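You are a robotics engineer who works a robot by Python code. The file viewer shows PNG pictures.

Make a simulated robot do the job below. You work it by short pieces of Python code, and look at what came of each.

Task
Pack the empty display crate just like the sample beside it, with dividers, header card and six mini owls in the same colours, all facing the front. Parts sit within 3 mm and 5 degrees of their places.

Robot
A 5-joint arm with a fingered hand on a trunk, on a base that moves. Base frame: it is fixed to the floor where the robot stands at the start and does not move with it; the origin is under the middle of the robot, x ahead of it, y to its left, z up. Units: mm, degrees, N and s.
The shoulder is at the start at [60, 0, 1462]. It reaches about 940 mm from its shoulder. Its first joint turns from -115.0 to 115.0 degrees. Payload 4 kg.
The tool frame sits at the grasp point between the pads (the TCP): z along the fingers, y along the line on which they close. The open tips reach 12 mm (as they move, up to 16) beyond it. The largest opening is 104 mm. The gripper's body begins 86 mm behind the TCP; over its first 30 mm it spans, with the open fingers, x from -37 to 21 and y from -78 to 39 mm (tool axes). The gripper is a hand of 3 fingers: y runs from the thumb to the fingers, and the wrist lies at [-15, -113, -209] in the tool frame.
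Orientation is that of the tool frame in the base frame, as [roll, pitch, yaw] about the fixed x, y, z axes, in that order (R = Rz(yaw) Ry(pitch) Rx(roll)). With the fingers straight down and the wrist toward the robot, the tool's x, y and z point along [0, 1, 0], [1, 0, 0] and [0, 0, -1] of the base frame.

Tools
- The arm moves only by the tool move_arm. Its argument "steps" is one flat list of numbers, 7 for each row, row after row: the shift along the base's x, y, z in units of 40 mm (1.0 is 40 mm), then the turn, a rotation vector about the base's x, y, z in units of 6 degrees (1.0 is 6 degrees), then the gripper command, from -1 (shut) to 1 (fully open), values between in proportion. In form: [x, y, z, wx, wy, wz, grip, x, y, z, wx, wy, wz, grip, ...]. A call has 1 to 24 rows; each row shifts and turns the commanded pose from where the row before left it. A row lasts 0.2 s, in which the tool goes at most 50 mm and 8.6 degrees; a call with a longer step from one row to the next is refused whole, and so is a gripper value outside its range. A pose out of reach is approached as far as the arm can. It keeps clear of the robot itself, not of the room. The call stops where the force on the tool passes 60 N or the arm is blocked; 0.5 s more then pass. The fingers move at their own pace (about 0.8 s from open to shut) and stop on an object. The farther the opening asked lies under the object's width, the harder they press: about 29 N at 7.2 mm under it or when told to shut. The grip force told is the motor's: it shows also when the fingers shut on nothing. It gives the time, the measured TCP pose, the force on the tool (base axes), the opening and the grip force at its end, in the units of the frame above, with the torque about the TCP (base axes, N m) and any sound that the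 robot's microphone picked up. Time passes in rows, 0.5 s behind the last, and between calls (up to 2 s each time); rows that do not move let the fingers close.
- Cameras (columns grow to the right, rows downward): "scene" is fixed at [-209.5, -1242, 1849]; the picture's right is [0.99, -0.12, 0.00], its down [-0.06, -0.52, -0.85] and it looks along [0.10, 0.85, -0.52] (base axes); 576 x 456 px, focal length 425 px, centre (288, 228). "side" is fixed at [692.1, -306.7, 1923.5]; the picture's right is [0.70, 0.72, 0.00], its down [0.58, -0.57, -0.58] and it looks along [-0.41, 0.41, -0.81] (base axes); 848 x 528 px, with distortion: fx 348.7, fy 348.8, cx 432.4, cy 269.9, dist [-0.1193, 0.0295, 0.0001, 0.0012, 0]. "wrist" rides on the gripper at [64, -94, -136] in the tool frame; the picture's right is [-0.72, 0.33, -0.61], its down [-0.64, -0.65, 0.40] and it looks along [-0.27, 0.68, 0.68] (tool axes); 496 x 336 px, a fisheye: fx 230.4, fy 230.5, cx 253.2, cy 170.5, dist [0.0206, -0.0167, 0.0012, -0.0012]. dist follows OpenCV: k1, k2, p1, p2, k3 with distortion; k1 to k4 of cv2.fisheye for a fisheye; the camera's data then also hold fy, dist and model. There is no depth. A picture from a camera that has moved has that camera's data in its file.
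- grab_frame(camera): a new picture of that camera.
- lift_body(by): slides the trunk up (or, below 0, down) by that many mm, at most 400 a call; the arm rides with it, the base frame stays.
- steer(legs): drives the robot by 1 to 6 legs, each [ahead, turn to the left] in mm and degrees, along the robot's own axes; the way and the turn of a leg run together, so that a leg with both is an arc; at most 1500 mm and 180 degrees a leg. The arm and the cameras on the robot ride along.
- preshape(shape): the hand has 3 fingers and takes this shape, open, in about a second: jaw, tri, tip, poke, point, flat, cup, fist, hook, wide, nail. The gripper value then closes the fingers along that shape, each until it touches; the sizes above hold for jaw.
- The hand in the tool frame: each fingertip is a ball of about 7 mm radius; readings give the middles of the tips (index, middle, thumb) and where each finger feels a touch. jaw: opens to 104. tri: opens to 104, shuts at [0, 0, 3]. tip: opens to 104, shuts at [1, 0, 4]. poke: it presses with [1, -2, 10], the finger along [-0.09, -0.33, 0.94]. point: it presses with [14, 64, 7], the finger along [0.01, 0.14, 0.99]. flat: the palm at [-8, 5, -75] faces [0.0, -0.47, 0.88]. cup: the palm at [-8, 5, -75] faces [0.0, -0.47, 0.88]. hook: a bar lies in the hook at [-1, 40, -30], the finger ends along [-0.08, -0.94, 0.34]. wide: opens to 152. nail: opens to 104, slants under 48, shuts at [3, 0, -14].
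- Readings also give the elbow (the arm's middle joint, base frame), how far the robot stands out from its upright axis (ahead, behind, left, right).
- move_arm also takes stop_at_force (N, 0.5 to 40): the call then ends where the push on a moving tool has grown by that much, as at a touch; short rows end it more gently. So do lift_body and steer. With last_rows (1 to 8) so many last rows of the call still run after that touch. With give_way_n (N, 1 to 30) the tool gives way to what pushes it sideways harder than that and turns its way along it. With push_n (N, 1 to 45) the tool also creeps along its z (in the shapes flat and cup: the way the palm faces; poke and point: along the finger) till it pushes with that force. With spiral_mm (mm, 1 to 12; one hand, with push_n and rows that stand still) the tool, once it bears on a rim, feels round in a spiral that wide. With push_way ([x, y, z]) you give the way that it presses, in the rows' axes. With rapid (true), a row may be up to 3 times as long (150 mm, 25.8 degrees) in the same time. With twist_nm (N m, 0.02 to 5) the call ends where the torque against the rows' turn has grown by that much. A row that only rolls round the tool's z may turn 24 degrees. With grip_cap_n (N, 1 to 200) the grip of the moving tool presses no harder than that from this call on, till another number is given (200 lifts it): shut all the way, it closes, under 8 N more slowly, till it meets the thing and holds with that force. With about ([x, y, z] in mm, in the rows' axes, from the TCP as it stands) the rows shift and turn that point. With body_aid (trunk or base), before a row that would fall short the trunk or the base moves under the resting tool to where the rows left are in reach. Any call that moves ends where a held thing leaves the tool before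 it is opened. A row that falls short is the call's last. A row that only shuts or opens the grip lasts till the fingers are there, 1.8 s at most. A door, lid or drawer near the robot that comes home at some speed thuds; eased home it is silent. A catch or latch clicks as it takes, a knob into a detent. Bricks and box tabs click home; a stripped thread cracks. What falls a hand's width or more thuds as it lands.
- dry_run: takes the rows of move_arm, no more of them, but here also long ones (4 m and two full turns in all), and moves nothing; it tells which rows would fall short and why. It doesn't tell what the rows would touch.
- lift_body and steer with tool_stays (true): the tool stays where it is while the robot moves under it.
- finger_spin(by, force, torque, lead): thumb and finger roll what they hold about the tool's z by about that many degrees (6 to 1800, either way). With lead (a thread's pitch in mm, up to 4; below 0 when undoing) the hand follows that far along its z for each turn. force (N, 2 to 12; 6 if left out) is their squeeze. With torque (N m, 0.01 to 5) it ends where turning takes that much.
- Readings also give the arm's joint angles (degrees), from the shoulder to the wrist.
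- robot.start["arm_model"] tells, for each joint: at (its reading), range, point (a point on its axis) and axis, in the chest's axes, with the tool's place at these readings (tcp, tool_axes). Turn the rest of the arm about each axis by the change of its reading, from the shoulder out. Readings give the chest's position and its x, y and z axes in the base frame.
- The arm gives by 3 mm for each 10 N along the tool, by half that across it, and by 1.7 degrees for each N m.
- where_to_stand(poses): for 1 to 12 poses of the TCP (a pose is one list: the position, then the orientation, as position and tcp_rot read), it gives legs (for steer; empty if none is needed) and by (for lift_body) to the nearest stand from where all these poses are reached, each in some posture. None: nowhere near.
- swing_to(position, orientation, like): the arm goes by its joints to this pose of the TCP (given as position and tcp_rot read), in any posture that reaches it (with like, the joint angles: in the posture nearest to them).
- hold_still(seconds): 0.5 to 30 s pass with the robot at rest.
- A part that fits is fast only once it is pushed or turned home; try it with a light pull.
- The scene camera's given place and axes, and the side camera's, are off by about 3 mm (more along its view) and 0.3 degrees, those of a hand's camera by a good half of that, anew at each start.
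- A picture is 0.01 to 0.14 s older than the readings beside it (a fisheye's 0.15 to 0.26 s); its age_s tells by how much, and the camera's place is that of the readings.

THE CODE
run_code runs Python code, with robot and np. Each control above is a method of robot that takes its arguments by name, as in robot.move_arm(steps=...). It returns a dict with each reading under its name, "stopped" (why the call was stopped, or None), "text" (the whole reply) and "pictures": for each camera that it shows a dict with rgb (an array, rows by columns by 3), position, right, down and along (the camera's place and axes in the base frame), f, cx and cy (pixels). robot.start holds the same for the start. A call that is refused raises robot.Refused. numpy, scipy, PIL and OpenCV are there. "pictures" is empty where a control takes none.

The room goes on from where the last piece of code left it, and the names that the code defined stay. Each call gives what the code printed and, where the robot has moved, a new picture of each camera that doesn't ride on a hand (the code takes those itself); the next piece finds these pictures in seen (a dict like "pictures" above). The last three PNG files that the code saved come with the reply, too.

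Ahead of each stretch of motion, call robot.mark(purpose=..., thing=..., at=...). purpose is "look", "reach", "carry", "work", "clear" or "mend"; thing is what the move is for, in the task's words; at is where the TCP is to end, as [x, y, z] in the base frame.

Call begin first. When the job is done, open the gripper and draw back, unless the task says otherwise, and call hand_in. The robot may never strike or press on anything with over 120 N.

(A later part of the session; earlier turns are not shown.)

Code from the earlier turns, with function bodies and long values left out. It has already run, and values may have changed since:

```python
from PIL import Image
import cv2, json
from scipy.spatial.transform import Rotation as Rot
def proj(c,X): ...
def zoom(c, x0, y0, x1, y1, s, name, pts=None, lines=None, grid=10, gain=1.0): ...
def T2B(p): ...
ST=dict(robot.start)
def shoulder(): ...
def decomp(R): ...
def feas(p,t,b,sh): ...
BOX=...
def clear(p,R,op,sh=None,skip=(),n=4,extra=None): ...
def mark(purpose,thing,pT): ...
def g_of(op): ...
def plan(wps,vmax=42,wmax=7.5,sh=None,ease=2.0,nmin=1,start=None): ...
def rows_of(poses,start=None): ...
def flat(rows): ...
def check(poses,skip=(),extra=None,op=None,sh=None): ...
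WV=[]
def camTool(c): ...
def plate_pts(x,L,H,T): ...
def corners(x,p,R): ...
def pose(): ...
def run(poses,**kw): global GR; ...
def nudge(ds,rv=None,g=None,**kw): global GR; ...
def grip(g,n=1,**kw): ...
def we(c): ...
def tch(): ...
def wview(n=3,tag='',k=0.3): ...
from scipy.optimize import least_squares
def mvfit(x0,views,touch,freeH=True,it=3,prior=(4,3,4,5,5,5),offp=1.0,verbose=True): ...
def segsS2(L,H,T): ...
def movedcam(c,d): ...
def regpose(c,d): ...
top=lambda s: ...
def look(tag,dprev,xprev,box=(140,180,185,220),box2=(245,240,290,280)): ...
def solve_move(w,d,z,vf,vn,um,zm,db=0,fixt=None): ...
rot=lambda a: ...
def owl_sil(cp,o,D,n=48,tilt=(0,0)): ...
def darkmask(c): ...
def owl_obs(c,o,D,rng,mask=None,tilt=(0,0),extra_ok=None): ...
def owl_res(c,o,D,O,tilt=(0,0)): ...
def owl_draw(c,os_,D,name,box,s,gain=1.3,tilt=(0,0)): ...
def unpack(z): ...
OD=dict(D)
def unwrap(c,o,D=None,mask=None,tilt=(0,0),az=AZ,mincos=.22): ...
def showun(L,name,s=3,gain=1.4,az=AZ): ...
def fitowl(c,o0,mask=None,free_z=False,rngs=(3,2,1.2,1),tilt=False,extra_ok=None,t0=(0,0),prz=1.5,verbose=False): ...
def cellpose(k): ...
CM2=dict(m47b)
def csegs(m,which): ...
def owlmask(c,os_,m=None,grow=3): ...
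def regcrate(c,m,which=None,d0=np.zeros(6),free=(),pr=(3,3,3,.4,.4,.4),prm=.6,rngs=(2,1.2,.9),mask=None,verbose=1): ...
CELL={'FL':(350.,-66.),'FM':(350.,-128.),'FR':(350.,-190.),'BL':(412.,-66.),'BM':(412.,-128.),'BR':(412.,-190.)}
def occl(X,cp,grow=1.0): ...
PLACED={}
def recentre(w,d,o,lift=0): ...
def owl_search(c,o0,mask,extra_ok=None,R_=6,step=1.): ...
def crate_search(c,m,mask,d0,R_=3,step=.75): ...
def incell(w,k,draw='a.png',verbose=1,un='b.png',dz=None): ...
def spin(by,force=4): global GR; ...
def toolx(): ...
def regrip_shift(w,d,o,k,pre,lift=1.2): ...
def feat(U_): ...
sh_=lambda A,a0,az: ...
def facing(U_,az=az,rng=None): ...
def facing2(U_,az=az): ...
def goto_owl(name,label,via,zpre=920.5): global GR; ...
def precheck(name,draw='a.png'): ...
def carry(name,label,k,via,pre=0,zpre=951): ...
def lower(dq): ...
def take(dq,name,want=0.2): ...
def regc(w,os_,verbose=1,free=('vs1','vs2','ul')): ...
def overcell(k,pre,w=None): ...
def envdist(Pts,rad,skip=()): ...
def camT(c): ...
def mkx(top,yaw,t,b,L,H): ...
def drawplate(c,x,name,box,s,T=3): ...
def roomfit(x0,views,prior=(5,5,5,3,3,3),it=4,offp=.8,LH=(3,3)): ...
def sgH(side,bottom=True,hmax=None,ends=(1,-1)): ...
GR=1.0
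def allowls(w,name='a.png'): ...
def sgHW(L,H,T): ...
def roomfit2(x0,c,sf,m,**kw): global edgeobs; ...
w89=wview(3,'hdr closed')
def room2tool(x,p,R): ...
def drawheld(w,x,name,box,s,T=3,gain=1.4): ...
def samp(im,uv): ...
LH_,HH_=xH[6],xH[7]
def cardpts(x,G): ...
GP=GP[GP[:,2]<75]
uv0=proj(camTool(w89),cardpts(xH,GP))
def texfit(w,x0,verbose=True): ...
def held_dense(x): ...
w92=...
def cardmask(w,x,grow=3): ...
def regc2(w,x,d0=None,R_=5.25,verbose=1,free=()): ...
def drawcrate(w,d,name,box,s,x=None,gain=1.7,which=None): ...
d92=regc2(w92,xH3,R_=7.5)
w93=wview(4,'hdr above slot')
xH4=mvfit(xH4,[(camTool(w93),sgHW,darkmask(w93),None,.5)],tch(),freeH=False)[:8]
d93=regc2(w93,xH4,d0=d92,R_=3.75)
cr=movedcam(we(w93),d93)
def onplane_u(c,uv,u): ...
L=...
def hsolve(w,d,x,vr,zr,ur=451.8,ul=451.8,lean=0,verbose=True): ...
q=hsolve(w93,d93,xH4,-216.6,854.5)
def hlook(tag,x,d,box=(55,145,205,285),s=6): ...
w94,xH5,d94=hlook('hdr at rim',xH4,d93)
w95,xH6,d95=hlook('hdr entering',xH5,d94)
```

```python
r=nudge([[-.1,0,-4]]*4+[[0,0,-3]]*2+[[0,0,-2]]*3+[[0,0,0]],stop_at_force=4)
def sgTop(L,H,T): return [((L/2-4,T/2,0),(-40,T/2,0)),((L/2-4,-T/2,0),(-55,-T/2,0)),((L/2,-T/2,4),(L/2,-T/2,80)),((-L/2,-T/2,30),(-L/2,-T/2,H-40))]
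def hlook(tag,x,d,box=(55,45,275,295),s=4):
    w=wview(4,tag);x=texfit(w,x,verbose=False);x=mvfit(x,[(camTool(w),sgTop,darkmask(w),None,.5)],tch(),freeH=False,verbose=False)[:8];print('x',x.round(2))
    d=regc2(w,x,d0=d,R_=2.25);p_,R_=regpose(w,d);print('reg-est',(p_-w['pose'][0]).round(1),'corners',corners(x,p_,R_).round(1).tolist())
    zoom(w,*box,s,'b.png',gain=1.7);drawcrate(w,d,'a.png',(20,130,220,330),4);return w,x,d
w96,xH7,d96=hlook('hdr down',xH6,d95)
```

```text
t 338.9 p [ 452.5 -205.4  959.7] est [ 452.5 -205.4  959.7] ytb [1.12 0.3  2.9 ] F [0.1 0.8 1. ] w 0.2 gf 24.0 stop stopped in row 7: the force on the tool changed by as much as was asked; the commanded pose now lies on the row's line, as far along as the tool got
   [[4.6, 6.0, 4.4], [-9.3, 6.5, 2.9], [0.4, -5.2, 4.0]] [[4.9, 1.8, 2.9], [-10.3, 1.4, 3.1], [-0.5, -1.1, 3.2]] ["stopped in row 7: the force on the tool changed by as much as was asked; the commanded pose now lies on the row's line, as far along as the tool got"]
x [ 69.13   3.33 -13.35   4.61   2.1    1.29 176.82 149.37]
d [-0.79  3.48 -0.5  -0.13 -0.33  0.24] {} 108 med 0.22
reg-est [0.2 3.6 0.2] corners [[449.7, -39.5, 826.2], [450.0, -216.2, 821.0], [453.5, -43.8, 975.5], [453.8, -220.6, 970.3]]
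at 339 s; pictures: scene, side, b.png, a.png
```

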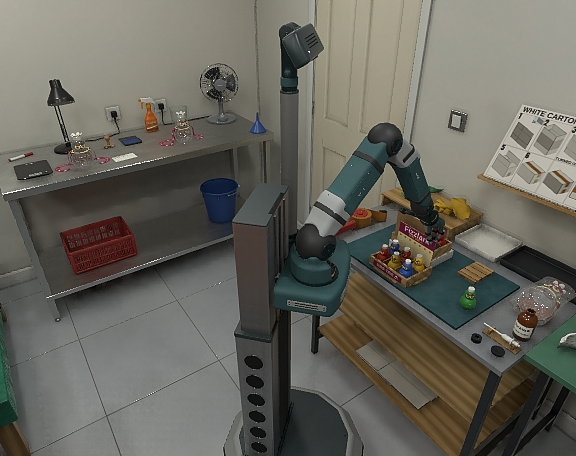

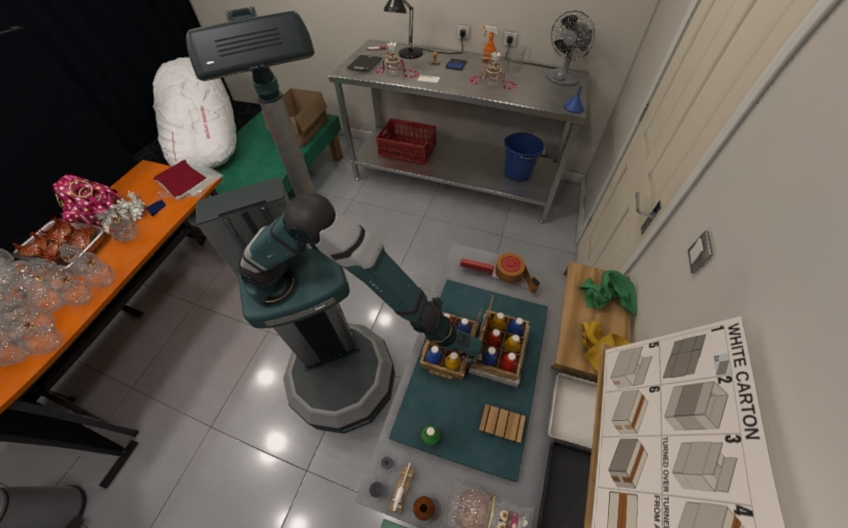

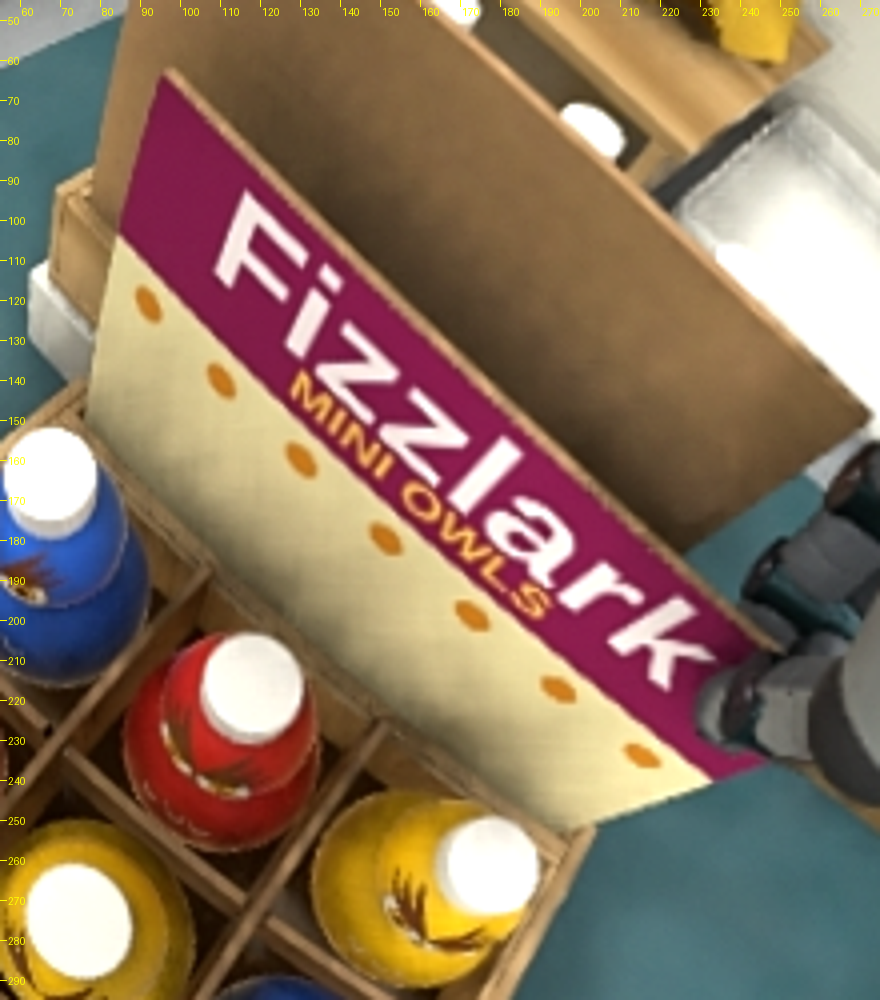

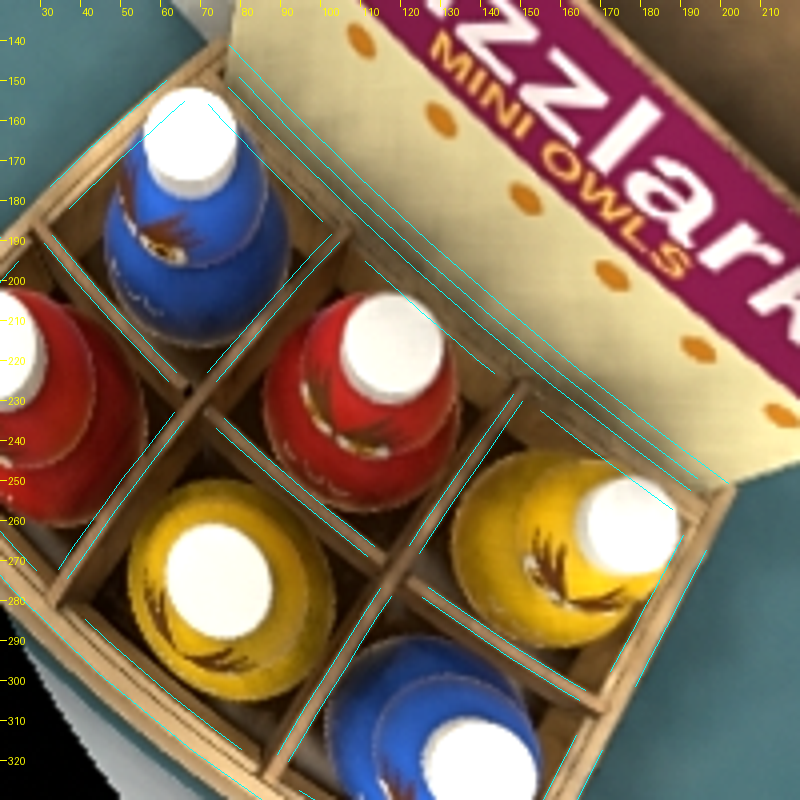

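```python
def tri(obs):
    f=lambda X:np.concatenate([proj(c,T2B(X))-uv for c,uv in obs]);o=least_squares(f,[470,-100,950.]);return o.x,o.fun
c93=movedcam(we(w93),d93);c96=movedcam(we(w96),d96);c92=movedcam(we(w92),d92)
zoom(c93,50,95,100,175,10,'a.png',grid=5,gain=1.8)
zoom(c96,55,75,105,155,10,'b.png',grid=5,gain=1.8)
zoom(c96,235,120,295,180,12,'c.png',grid=5,gain=1.5)
print([ (i,w['tag']) for i,w in enumerate(WV)][-40:])
```

```text
Traceback (most recent call last):
  File "code170", line 7, in <module>
    print([ (i,w['tag']) for i,w in enumerate(WV)][-40:])
               ~^^^^^^^
KeyError: 'tag'
at 339 s; pictures: a.png, b.png, c.png
```

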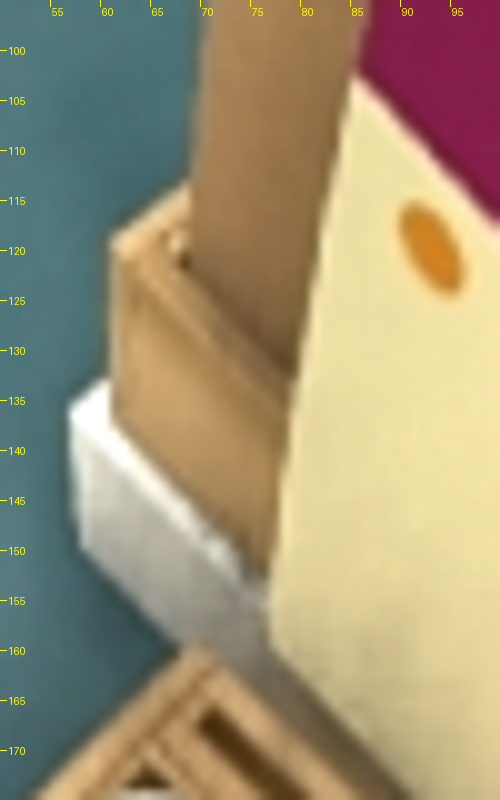

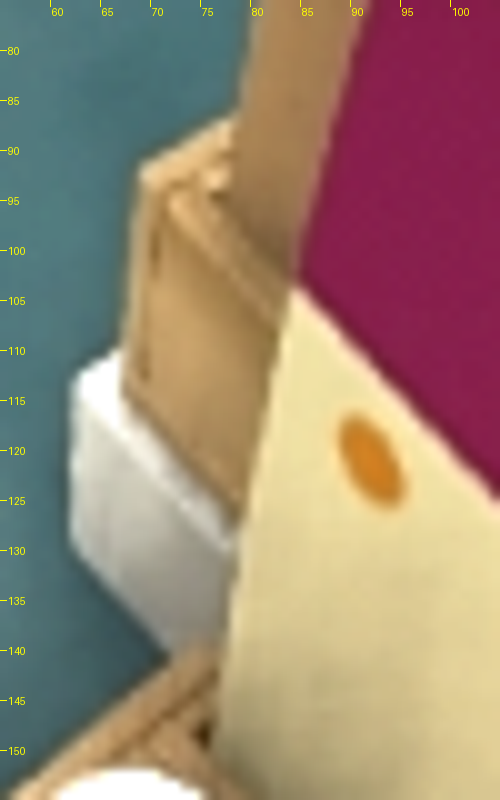

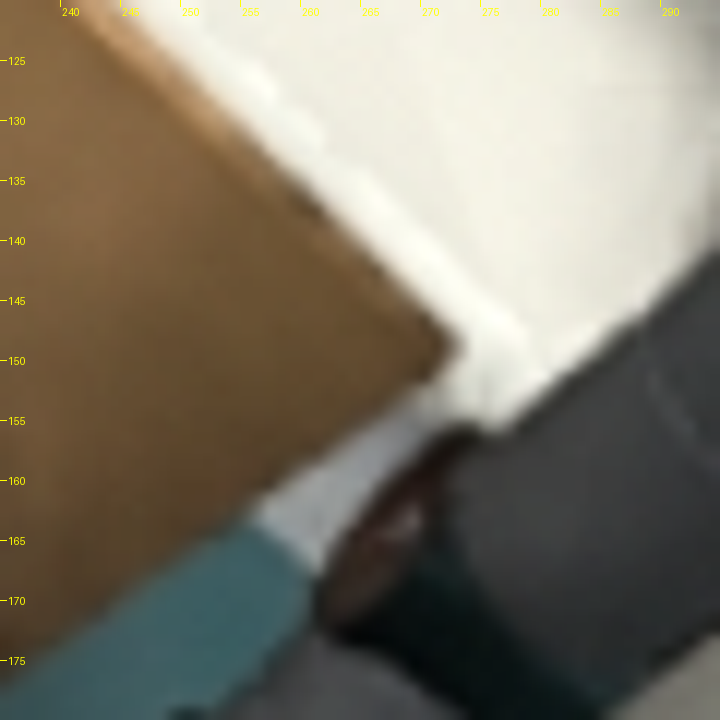

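```python
A=np.array
X,e=tri([(c93,A([228.3,167.0])),(c96,A([273.8,148.7]))]);print('hdr top',X.round(1),e.round(2))
for nm,a,b in(('rim',[61,118.7],[69,91.8]),('crate bottom',[61,136],[67,113.3]),('stand top',[56.8,135.7],[62.5,112.5]),('stand bottom',[57.8,149.5],[62.2,129])):
    X,e=tri([(c93,A(a)),(c96,A(b))]);print(nm,X.round(1),e.round(2),[ (u,onplane_u(c93,A(a),u).round(1),onplane_u(c96,A(b),u).round(1)) for u in((469,471,473) if 'stand' not in nm else (463,465,467))])
print(ST['wrist_force'],ST['torque'])
```

```text
hdr top [ 481.8 -181.  1004.1] [-0.02 -0.04  0.01  0.03]
rim [474.3   9.  885.7] [-0.01 -0.    0.01  0.  ] [(469, array([  2.4, 896.3]), array([  2.7, 894.5])), (471, array([  4.9, 892.3]), array([  5.1, 891.2])), (473, array([  7.4, 888.3]), array([  7.5, 887.8]))]
crate bottom [474.8   9.5 847.1] [-0.01 -0.    0.01  0.  ] [(469, array([  2.3, 860.4]), array([  2.6, 858.5])), (471, array([  4.8, 855.8]), array([  5. , 854.5])), (473, array([  7.3, 851.2]), array([  7.4, 850.6]))]
stand top [469.3  12.5 850.1] [ 0.1   0.01 -0.09 -0.01] [(463, array([  4.5, 864.8]), array([  4.3, 863. ])), (465, array([  7.1, 860. ]), array([  6.9, 858.9])), (467, array([  9.8, 855.3]), array([  9.4, 854.9]))]
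stand bottom [466.1   7.7 824.1] [ 0.04  0.   -0.04 -0.  ] [(463, array([  3.8, 832.2]), array([  3.8, 831.3])), (465, array([  6.4, 826.8]), array([  6.3, 826.7])), (467, array([  9.1, 821.5]), array([  8.8, 822. ]))]
[-0.3, 0.8, 1.0] [-0.02, 0.0, -0.01]
at 339 s; pictures: none, as the robot has not moved
```

```python
mark('work','header card',pose()[0]+[0,0,-3])
r=nudge([[0,0,-1.2]]*5+[[0,0,0]],stop_at_force=7)
w97,xH8,d97=hlook('hdr pressed',xH7,d96)
```

```text
t 340.3 p [ 452.4 -205.8  959.7] est [ 452.4 -205.8  959.7] ytb [1.02 0.3  2.9 ] F [-0.4  0.1  2.1] w 0.2 gf 23.9 stop stopped in row 5: the force on the tool changed by as much as was asked; the commanded pose now lies on the row's line, as far along as the tool got
   [[4.6, 6.0, 4.4], [-9.3, 6.5, 2.9], [0.4, -5.2, 4.0]] [[5.5, 2.0, 2.3], [-9.9, 2.0, 2.8], [-0.1, -0.9, 3.0]] ["stopped in row 5: the force on the tool changed by as much as was asked; the commanded pose now lies on the row's line, as far along as the tool got"]
x [ 69.17   3.36 -13.65   4.69   2.3    1.3  176.82 149.37]
d [-0.35  3.44 -0.53 -0.15 -0.21  0.29] {} 111 med 0.18
reg-est [0.5 3.6 0. ] corners [[449.5, -39.4, 826.6], [449.7, -216.1, 820.9], [453.8, -44.2, 975.8], [454.0, -220.9, 970.1]]
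at 340 s; pictures: scene, side, b.png, a.png
```

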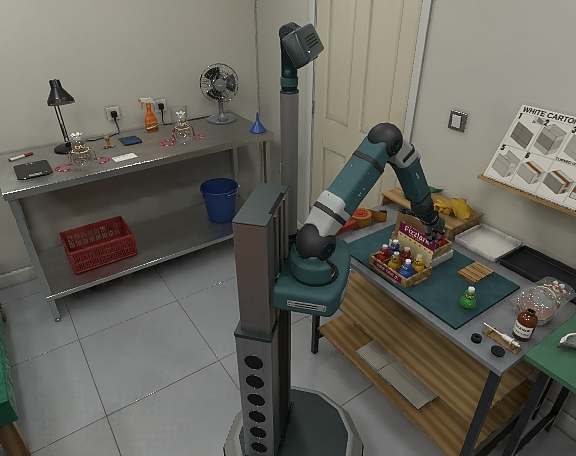

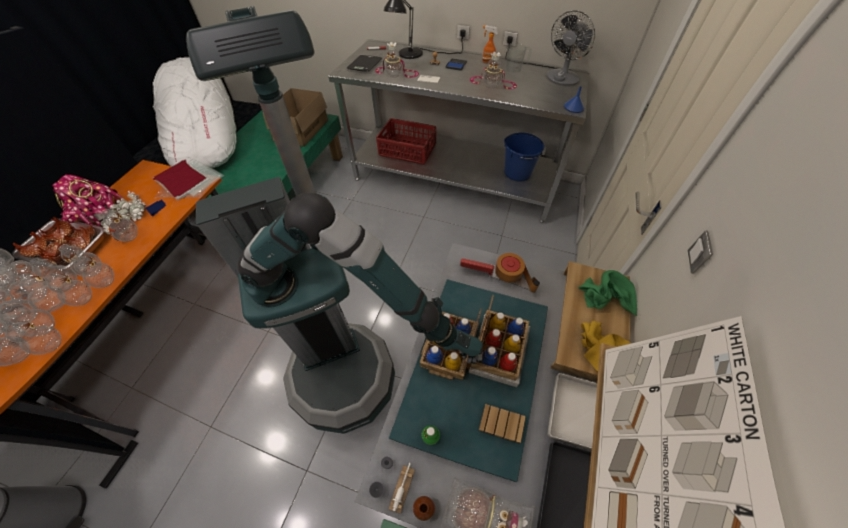

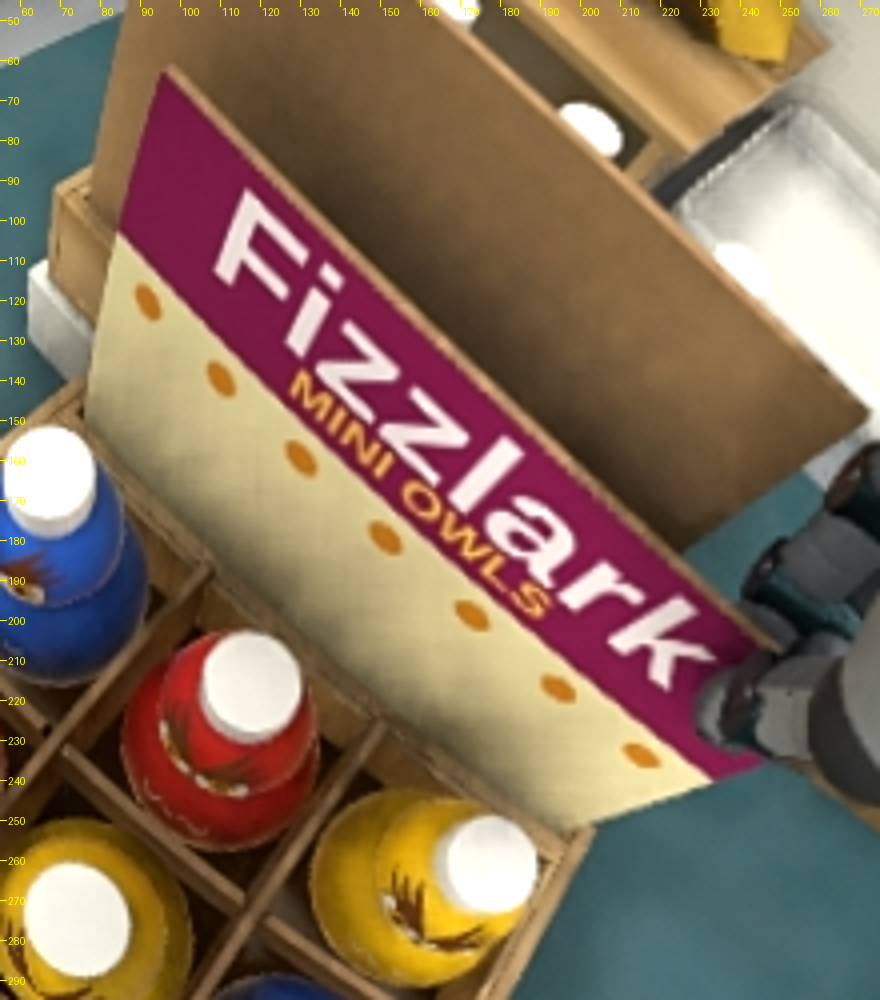

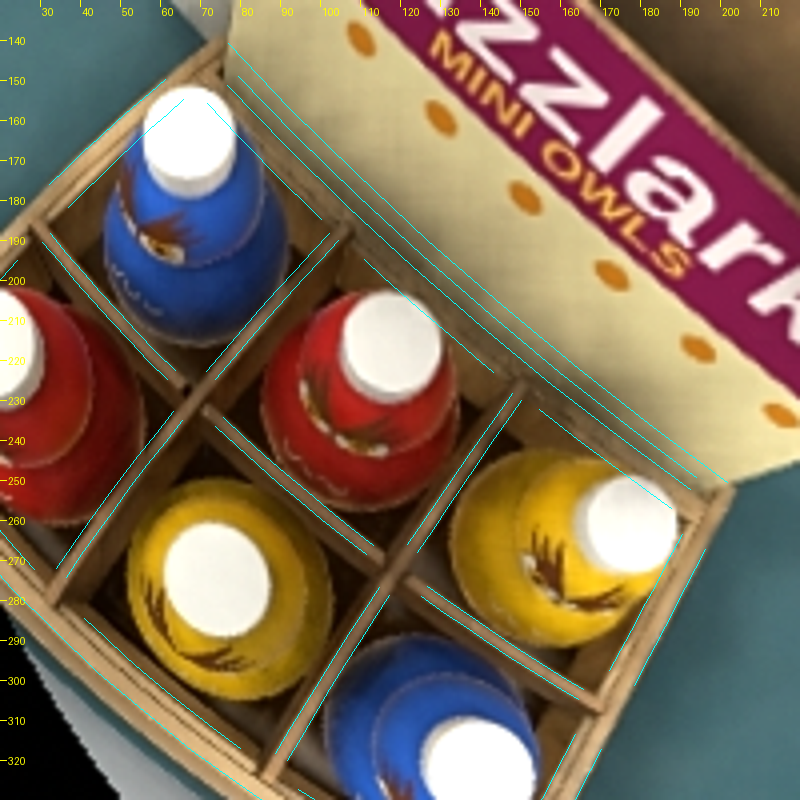

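```python
mark('clear','header card',pose()[0])
r=grip(g_of(16),1)
w98=wview(4,'hdr released')
def texfit2(w,x0):
    global tch
    old=tch;Rm=Rot.from_rotvec(np.radians(x0[3:6])).as_matrix()
    c=camTool(w);x=x0[:6].copy()
    for sg in(4,2.5,1.5,.7):
        T0=samp(cv2.GaussianBlur(w89['f32'],(0,0),sg),uv0);im=cv2.GaussianBlur(w['f32'],(0,0),sg)
        uv=proj(c,cardpts(x,GP));mk=darkmask(w)
        inner=(np.abs(GP[:,0])<LH_/2-2-3*sg)&(GP[:,2]>2+3*sg)&(uv[:,0]>0)&(uv[:,1]>0)&~mk[np.clip(uv[:,1].astype(int),0,335),np.clip(uv[:,0].astype(int),0,495)]
        G=GP[inner];T0=T0[inner];B=np.c_[np.ones(len(G)),G[:,0]/90,G[:,2]/75]
        def res(x):
            I=samp(im,proj(c,cardpts(x,G)));out=[]
            for k in range(3):
                A_=np.c_[B*T0[:,k:k+1],np.ones(len(G))];out.append(I[:,k]-A_@np.linalg.lstsq(A_,I[:,k],rcond=None)[0])
            return np.r_[np.concatenate(out)/20,(x-x0[:6])/10]
        o=least_squares(res,x,jac=lambda x:np.array([(res(x+e*.15)-res(x-e*.15))/.3 for e in np.eye(6)]).T,max_nfev=20);x=o.x
    print('tex',x.round(2),'rms',round(float(np.sqrt((o.fun**2).mean())*20),2));return np.r_[x,LH_,HH_]
x0=xH8.copy();x0[:6]+=[4.5,0,2.8,0,-1.8,0]
xH9=texfit2(w98,x0);d98=regc2(w98,xH9,d0=d97,R_=2.25);p_,R_=regpose(w98,d98);print(corners(xH9,p_,R_).round(1))
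drawheld(w98,xH9,'a.png',(50,45,280,275),4)
```

```text
t 341.3 p [ 451.3 -205.8  958.5] est [ 452.1 -205.5  959.4] ytb [1.11 0.3  2.8 ] F [0.5 0.2 0.2] w 15.4 gf 0.1 stop None
   [[5.9, 15.2, 4.7], [-9.1, 16.0, 4.1], [0.0, -15.6, 3.4]] None ['mean force: [-0.25, 0.4, 1.05]']
tex [ 73.04   3.28 -11.69   4.33   0.34   1.32] rms 4.16
d [-1.54  3.67 -1.   -0.16 -0.4   0.27] {} 107 med 0.2
[[ 450.1  -40.4  821. ]
 [ 450.3 -217.2  821.3]
 [ 453.1  -40.1  970.3]
 [ 453.2 -216.9  970.7]]
at 341 s; pictures: scene, side, a.png
```

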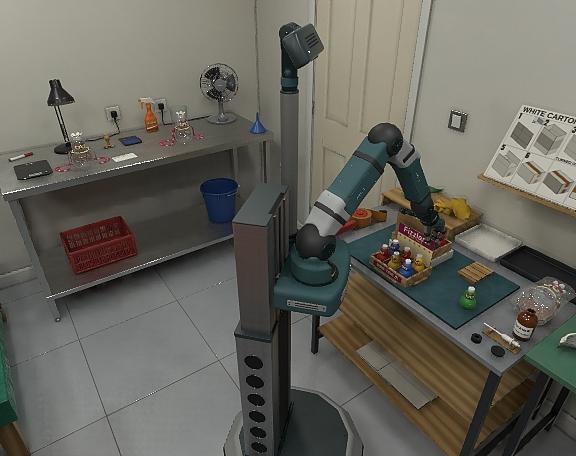

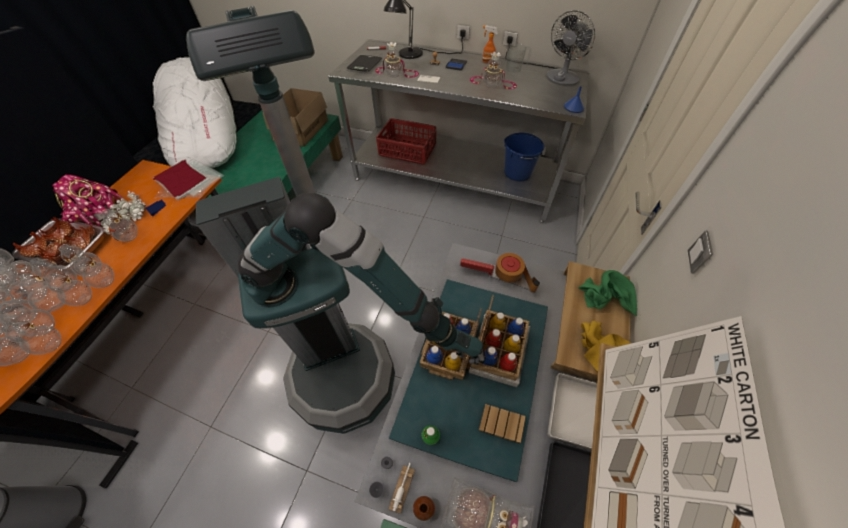

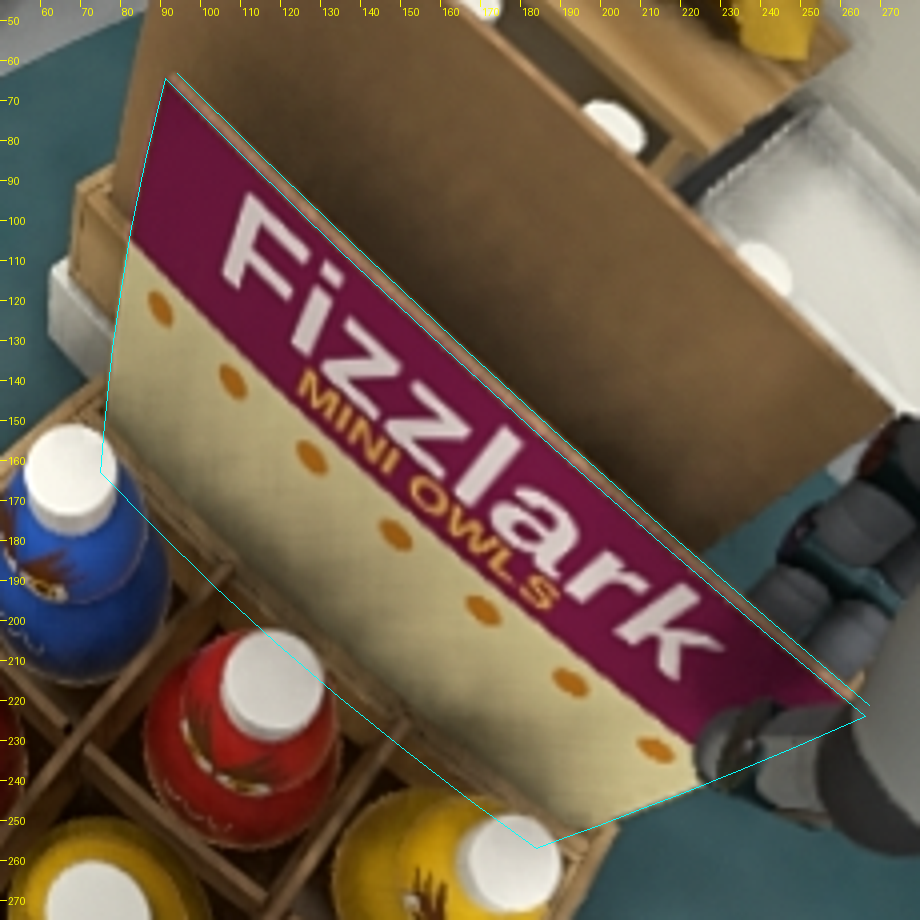

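```python
BOX['hdr']=(450,455,-219,-41,810,971)
p,R=pose();_,t,b=decomp(R)
P3=plan([[p[0]+.5,p[1]-7,p[2]+15,t,b,GR],[p[0]-1,p[1]-16,p[2]+38,t,b,GR],[415,-225,1050,t,0,-.1],[295,-215,1085,t,-6,1]],vmax=34,ease=2.5)
check(P3)
for q,Rq,g in P3: print(q.round(0),round(g,2),clear(q,Rq,(g+1)*52,n=2))
print(robot.dry_run(steps=flat(rows_of(P3)))['text'])
```

```text
10 rows; clearance [(5.2, 'hdr', 'ttip', 0), (12.1, 'shdr', 'finger', 0), (33.2, 'sowls', 'tip', 0), (48.7, 'BR', 'ttip', 0), (61.7, 'sample', 'tip', 0), (129.3, 'FR', 'ttip', 3)] wrist dist 460
[ 453. -208.  965.] -0.69 [(5.2, 'hdr', 'ttip'), (12.1, 'shdr', 'finger')]
[ 453. -216.  982.] -0.69 [(7.1, 'hdr', 'ttip'), (20.1, 'shdr', 'finger')]
[ 448. -223. 1011.] -0.64 [(30.8, 'hdr', 'tip'), (30.8, 'shdr', 'tip')]
[ 431. -225. 1036.] -0.34 [(43.9, 'shdr', 'tip'), (54.9, 'hdr', 'tip')]
[ 407. -225. 1055.] 0.01 [(61.8, 'shdr', 'tip'), (73.4, 'hdr', 'tip')]
[ 379. -224. 1069.] 0.31 [(80.7, 'shdr', 'tip'), (89.8, 'hdr', 'tip')]
[ 350. -221. 1078.] 0.58 [(100.1, 'shdr', 'tip'), (106.1, 'hdr', 'tip')]
[ 319. -218. 1084.] 0.82 [(119.7, 'shdr', 'tip'), (122.0, 'hdr', 'tip')]
[ 301. -216. 1085.] 0.96 [(131.5, 'hdr', 'tip'), (131.5, 'shdr', 'tip')]
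[ 295. -215. 1085.] 1.0 [(134.7, 'hdr', 'tip'), (135.5, 'shdr', 'tip')]
every row is in reach
fingertips at the last pose, as now bent (base frame): [[371.0, -41.0, 1079.0], [379.0, -55.0, 1079.0], [346.0, -61.0, 1084.0]]
at 341 s; pictures: scene, side
```

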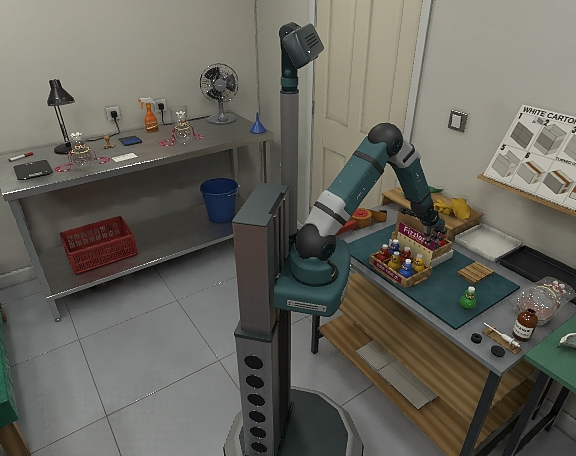

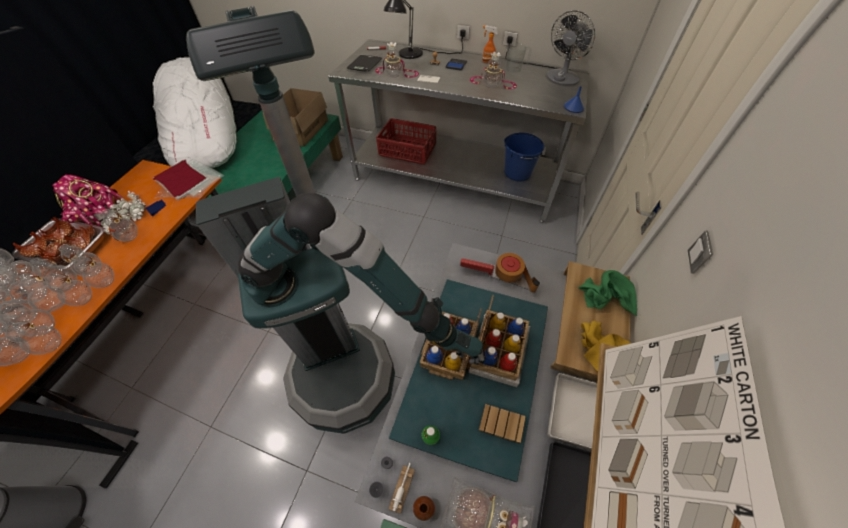

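```python
_regc=regc
for w,d,x,nm in((w94,d94,xH5,'a.png'),(w98,d98,xH9,'b.png')):
    regc=lambda w_,os_,w=w,d=d,x=x:(d,CM2,darkmask(w))
    try: res=allowls(w,nm)
    finally: regc=_regc
print(CELL)
```

```text
FL off [ 1.84 -1.31] dz 5.8 tilt [-0.5  0.5] facing [175.5, 0.92]
FM off [ 1.37 -0.82] dz 5.6 tilt [-0.1  0.3] facing [181.5, 0.5]
FR off [0.46 1.42] dz 5.6 tilt [-0.5 -0.3] facing [178.5, 0.84]
BL off [ 1.29 -0.35] dz 5.5 tilt [-0.1  0.5] facing [179.5, 0.84]
BM off [-0.93 -0.22] dz 7.0 tilt [-0.   0.4] facing [182.25, 0.92]
BR off [ 0.69 -0.26] dz 5.9 tilt [ 0.1 -0.3] facing [181.75, 0.86]
FL off [ 1.74 -1.48] dz 5.5 tilt [0.  0.2] facing [205.25, 0.74]
FM off [ 1.32 -0.93] dz 5.6 tilt [-0.2  0.2] facing [182.5, 0.35]
FR off [0.33 1.75] dz 6.0 tilt [-0.5 -0.2] facing [150.75, 0.79]
BL off [ 1.02 -0.56] dz 5.6 tilt [-0.1  0.3] facing [179.75, 0.89]
BM off [-0.86 -0.29] dz 6.1 tilt [-0.2  0.4] facing [182.25, 0.94]
BR off [ 0.52 -0.26] dz 5.8 tilt [-0.1 -0.2] facing [182.25, 0.9]
{'FL': (350.0, -66.0), 'FM': (350.0, -128.0), 'FR': (350.0, -190.0), 'BL': (412.0, -66.0), 'BM': (412.0, -128.0), 'BR': (412.0, -190.0)}
at 341 s; pictures: a.png, b.png
```

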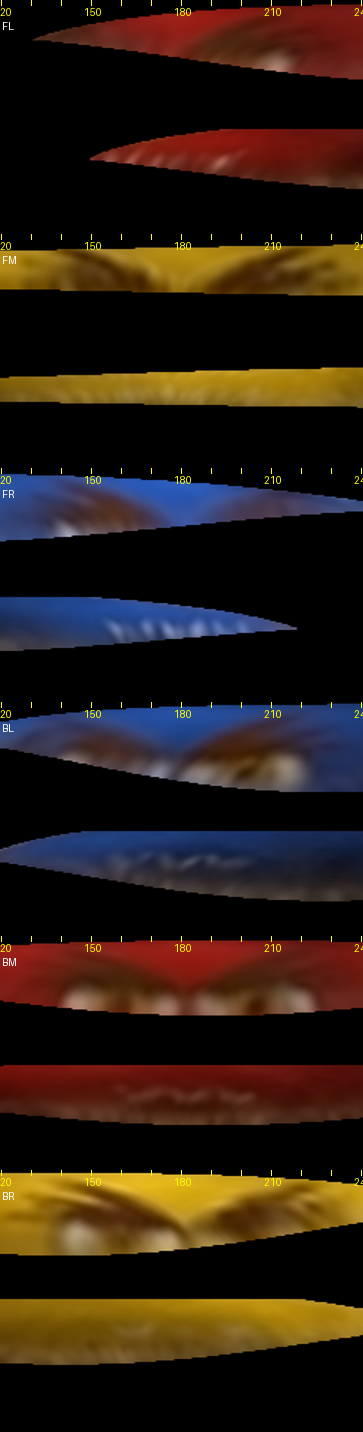

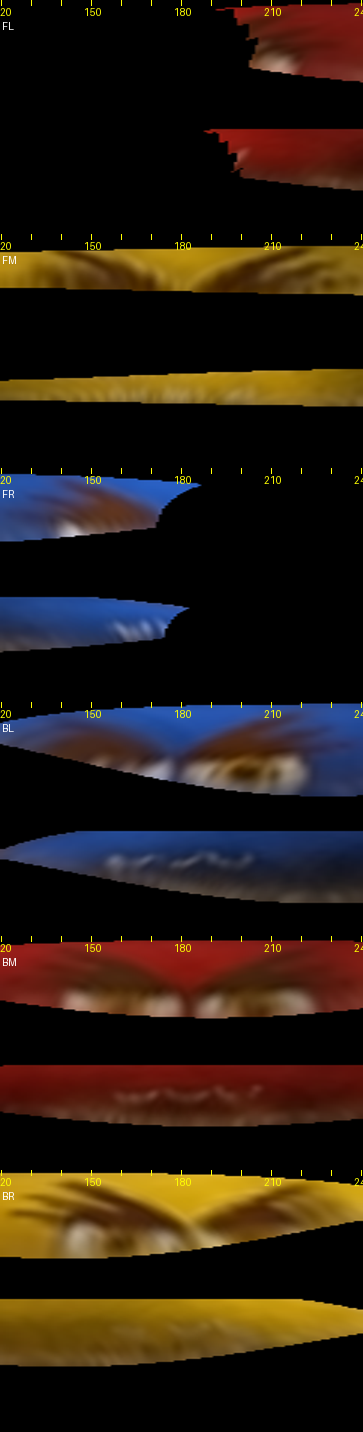

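```python
mark('clear','header card',P3[-1][0])
r=run(P3+[P3[-1]])
w99=wview(6,'final')
Image.fromarray(np.clip(w99['f32']*1.4,0,255).astype(np.uint8)).resize((1240,840),Image.BICUBIC).save('c.png')
x9r=None
p_,R_=regpose(w98,d98);Rr=R_@Rot.from_rotvec(np.radians(xH9[3:6])).as_matrix();xroom=np.r_[p_+R_@xH9[:3],np.degrees(Rot.from_matrix(Rr).as_rotvec()),LH_,HH_]
x99=room2tool(xroom,*regpose(w99,d98))
d99=regc2(w99,x99,d0=d98,R_=5.25);drawcrate(w99,d99,'a.png',(60,20,280,240),4)
```

```text
t 343.8 p [ 293.1 -215.2 1085.4] est [ 294.5 -215.1 1085.1] ytb [-0.03  0.3  -5.8 ] F [-0.4  0.2 -0.1] w 102.7 gf 0.0 stop None
   [[6.3, 55.8, 4.7], [-11.4, 59.4, 3.9], [0.1, -58.5, 2.1]] None []
d [ 0.21  1.77  0.27 -0.02  0.    0.25] {} 126 med 0.18
at 344 s; pictures: scene, side, c.png, a.png
```

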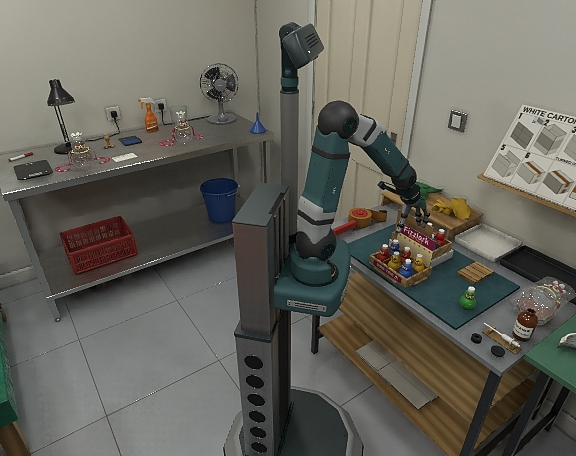

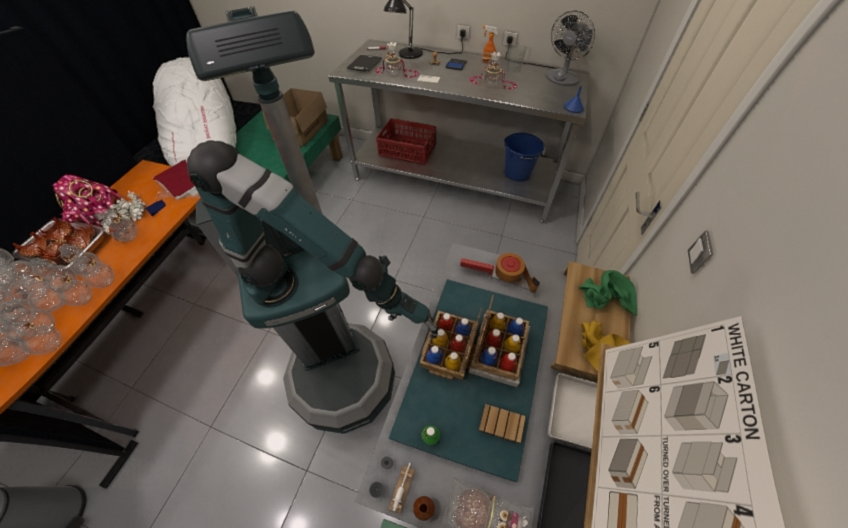

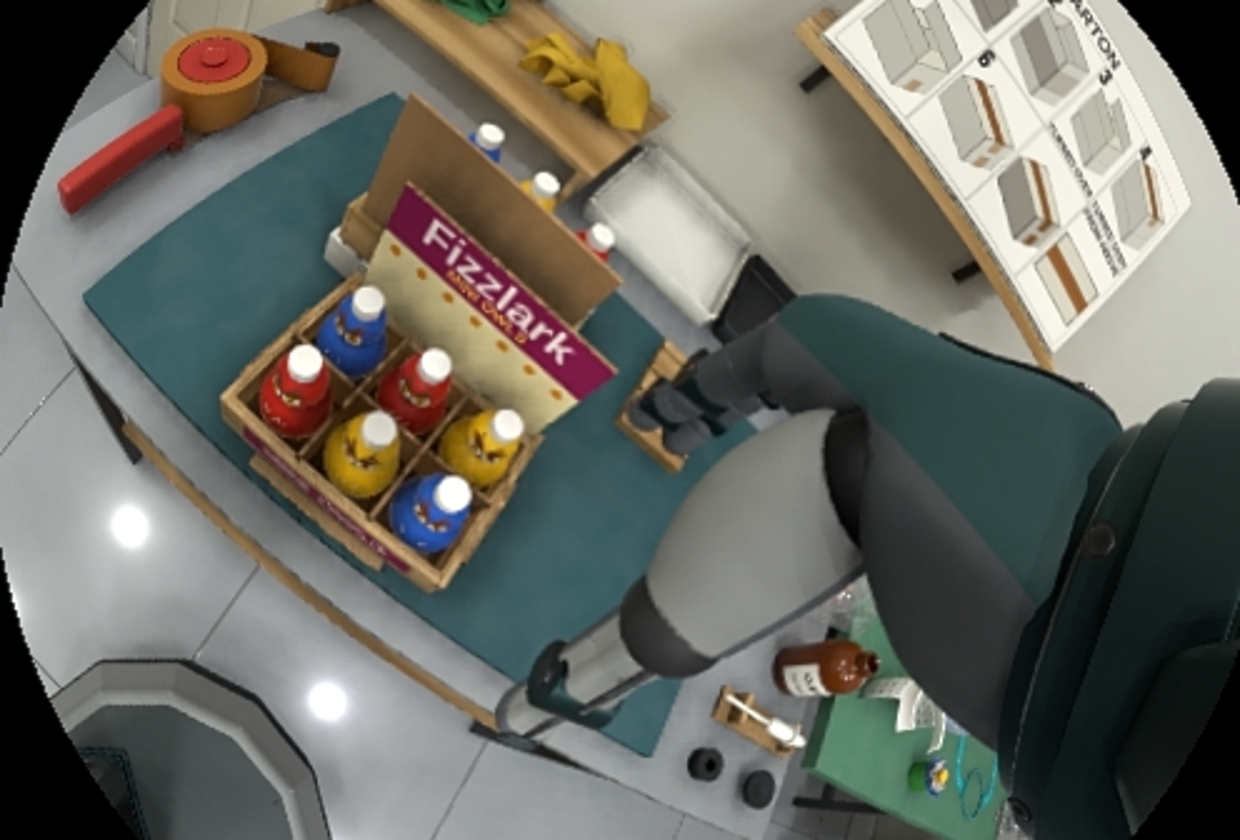

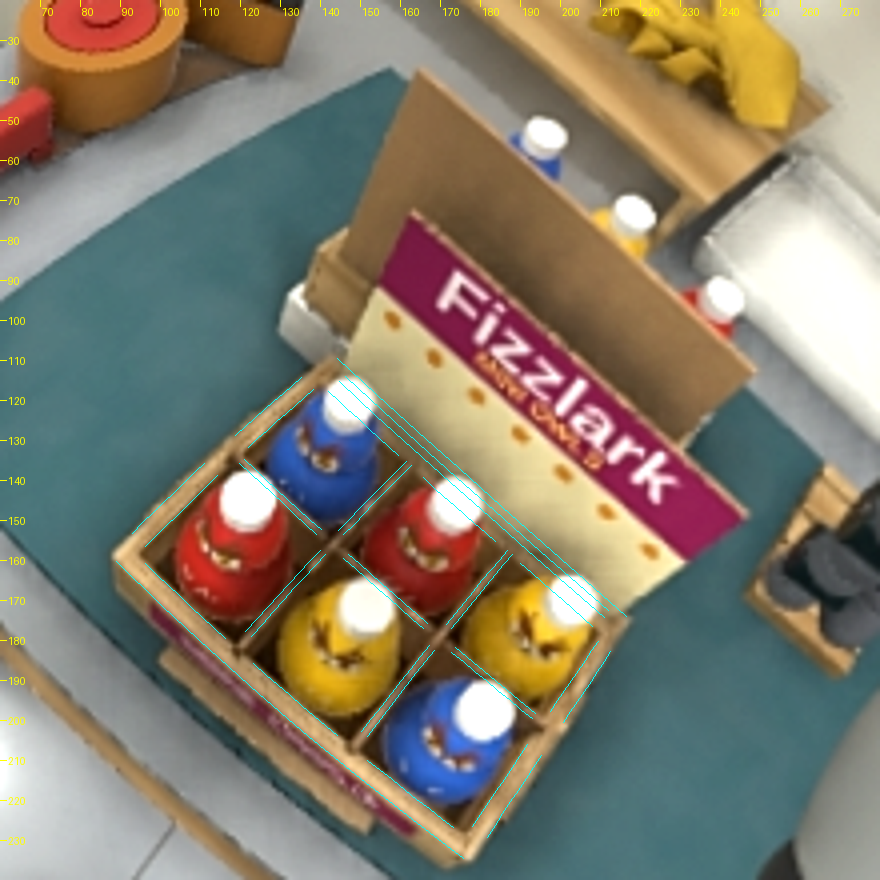

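```python
regc=lambda w_,os_:(d99,CM2,darkmask(w99))
try: res=allowls(w99,'a.png')
finally: regc=_regc
c99=movedcam(we(w99),d99);c98=movedcam(we(w98),d98)
zoom(c99,120,30,175,120,10,'b.png',grid=5,gain=1.7)
zoom(c99,205,100,260,185,10,'c.png',grid=5,gain=1.7)
```

```text
FL off [ 1.21 -1.43] dz 6.0 tilt [2.  0.9] facing [176.0, 0.86]
FM off [ 0.78 -1.25] dz 6.2 tilt [1.7 0.7] facing [181.0, 0.83]
FR off [0.09 1.44] dz 6.2 tilt [ 1.2 -0.8] facing [179.25, 0.84]
BL off [ 0.72 -0.82] dz 5.5 tilt [0.5 0.4] facing [178.25, 0.84]
BM off [-0.9  -0.62] dz 5.7 tilt [3.5 2. ] facing [181.0, 0.84]
BR off [ 0.64 -0.35] dz 5.5 tilt [ 0.5 -0.8] facing [182.0, 0.83]
at 344 s; pictures: a.png, b.png, c.png
```

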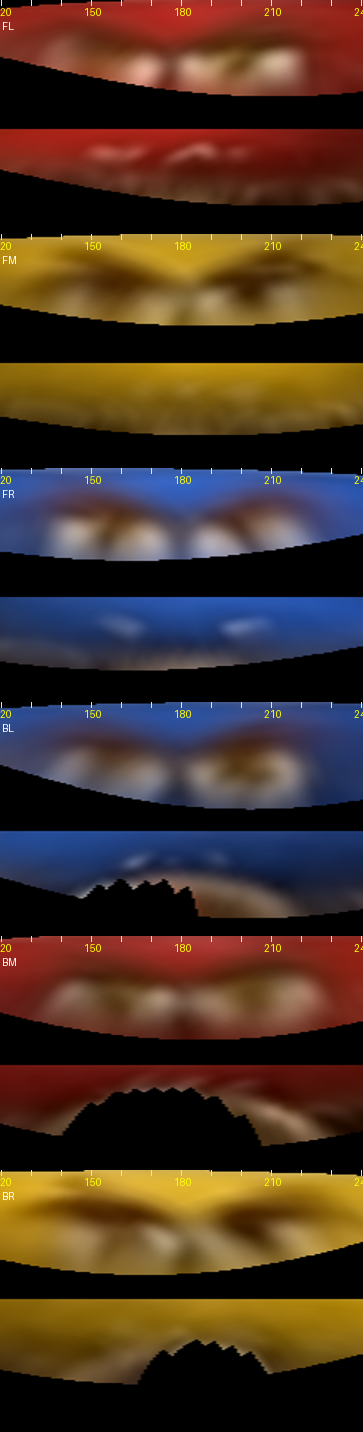

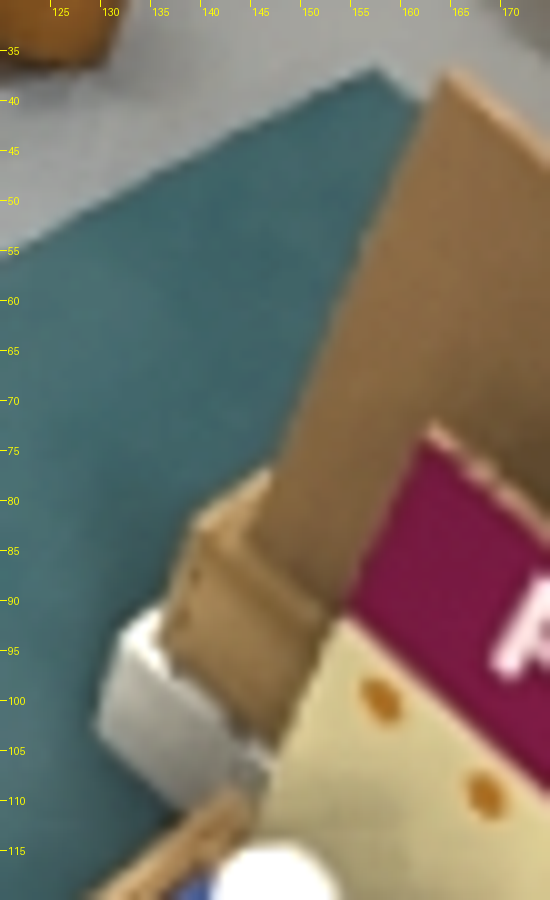

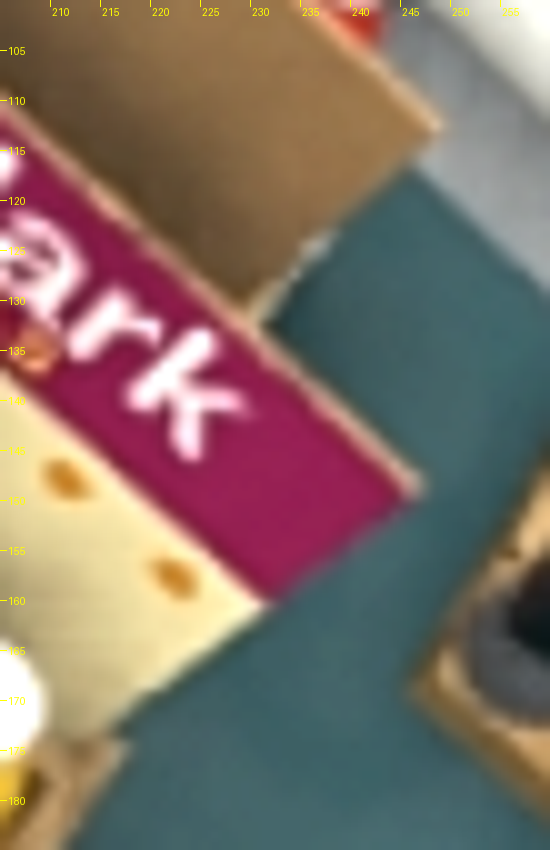

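```python
X,e=tri([(c93,A([228.3,167.0])),(c96,A([273.8,148.7])),(c99,A([249.6,112.4]))]);print('sample hdr top',X.round(1),e.round(2))
for nm,a,b,c in(('rim',[61,118.7],[69,91.8],[139.2,81.8]),('crate bottom',[61,136],[67,113.3],[135.5,94.5])):
    X,e=tri([(c93,A(a)),(c96,A(b)),(c99,A(c))]);print(nm,X.round(1),e.round(2))
ct=camTool(w98);P_=plate_pts(xH9,0,0,0)
for s,uv in((1,[163.0,71.8]),(-1,[247.7,148.7])):
    X,e=tri([(c98,proj(ct,P_(s*LH_/2,1.5,0))),(c99,A(uv))]);print('our hdr top',X.round(1),e.round(2))
print([(i,w.get('tag')) for i,w in enumerate(WV)][-45:])
print(OD,PLACED)
```

```text
sample hdr top [ 481.2 -180.7 1004.5] [-0.18 -0.    0.02 -0.02  0.29  0.07]
rim [473.9   8.5 886.2] [-0.02  0.17 -0.    0.14  0.06 -0.5 ]
crate bottom [473.7   8.1 848.7] [ 0.02  0.42  0.02  0.35 -0.03 -1.21]
our hdr top [457.4 -37.4 967.1] [ 0.02 -0.02 -0.03  0.05]
our hdr top [ 456.6 -218.3  968.5] [ 0.01 -0.01 -0.02  0.02]
[(68, 'w62'), (69, 'w63'), (70, 'w64'), (71, 'w65'), (72, 'yelR'), (73, 'BR'), (74, 'w67'), (75, 'w68'), (76, 'blueL'), (77, 'BL'), (78, 'w70'), (79, 'w71'), (80, 'yelL'), (81, 'yelL'), (82, 'FM'), (83, 'w73'), (84, 'w74'), (85, 'redL'), (86, 'redL'), (87, 'FL'), (88, 'w77'), (89, 'w78'), (90, 'w79'), (91, 'w80'), (92, 'w81'), (93, 'w82'), (94, 'blueR'), (95, 'blueR'), (96, 'FR'), (97, 'w84'), (98, 'w85'), (99, 'w86'), (100, 'w87'), (101, 'w88'), (102, 'hdr closed'), (103, 'hdr lifted'), (104, 'hdr front'), (105, 'hdr after drive'), (106, 'hdr above slot'), (107, 'hdr at rim'), (108, 'hdr entering'), (109, 'hdr down'), (110, 'hdr pressed'), (111, 'hdr released'), (112, 'final')]
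{'rb': np.float64(26.782433443774224), 'zb': np.float64(838.9128289216118), 'rh': np.float64(18.277653799085382), 'zh': np.float64(874.0491577298906), 'rc': np.float64(10.207728202441997), 'zt': np.float64(900.8011424507667), 'zc': np.float64(890.6616638830374)} {'BM': array([ 410.84240296, -128.08396146,    5.56446365]), 'BR': array([ 412.35726188, -190.42111563,    5.46129847]), 'BL': array([412.70693481, -65.92759077,   5.30225334]), 'FM': array([ 350.13169285, -128.75006075,    5.27043928]), 'FL': array([350.38312902, -66.64398004,   5.21780105]), 'FR': array([ 348.91712   , -188.47613857,    5.94846221])}
at 344 s; pictures: none, as the robot has not moved
```

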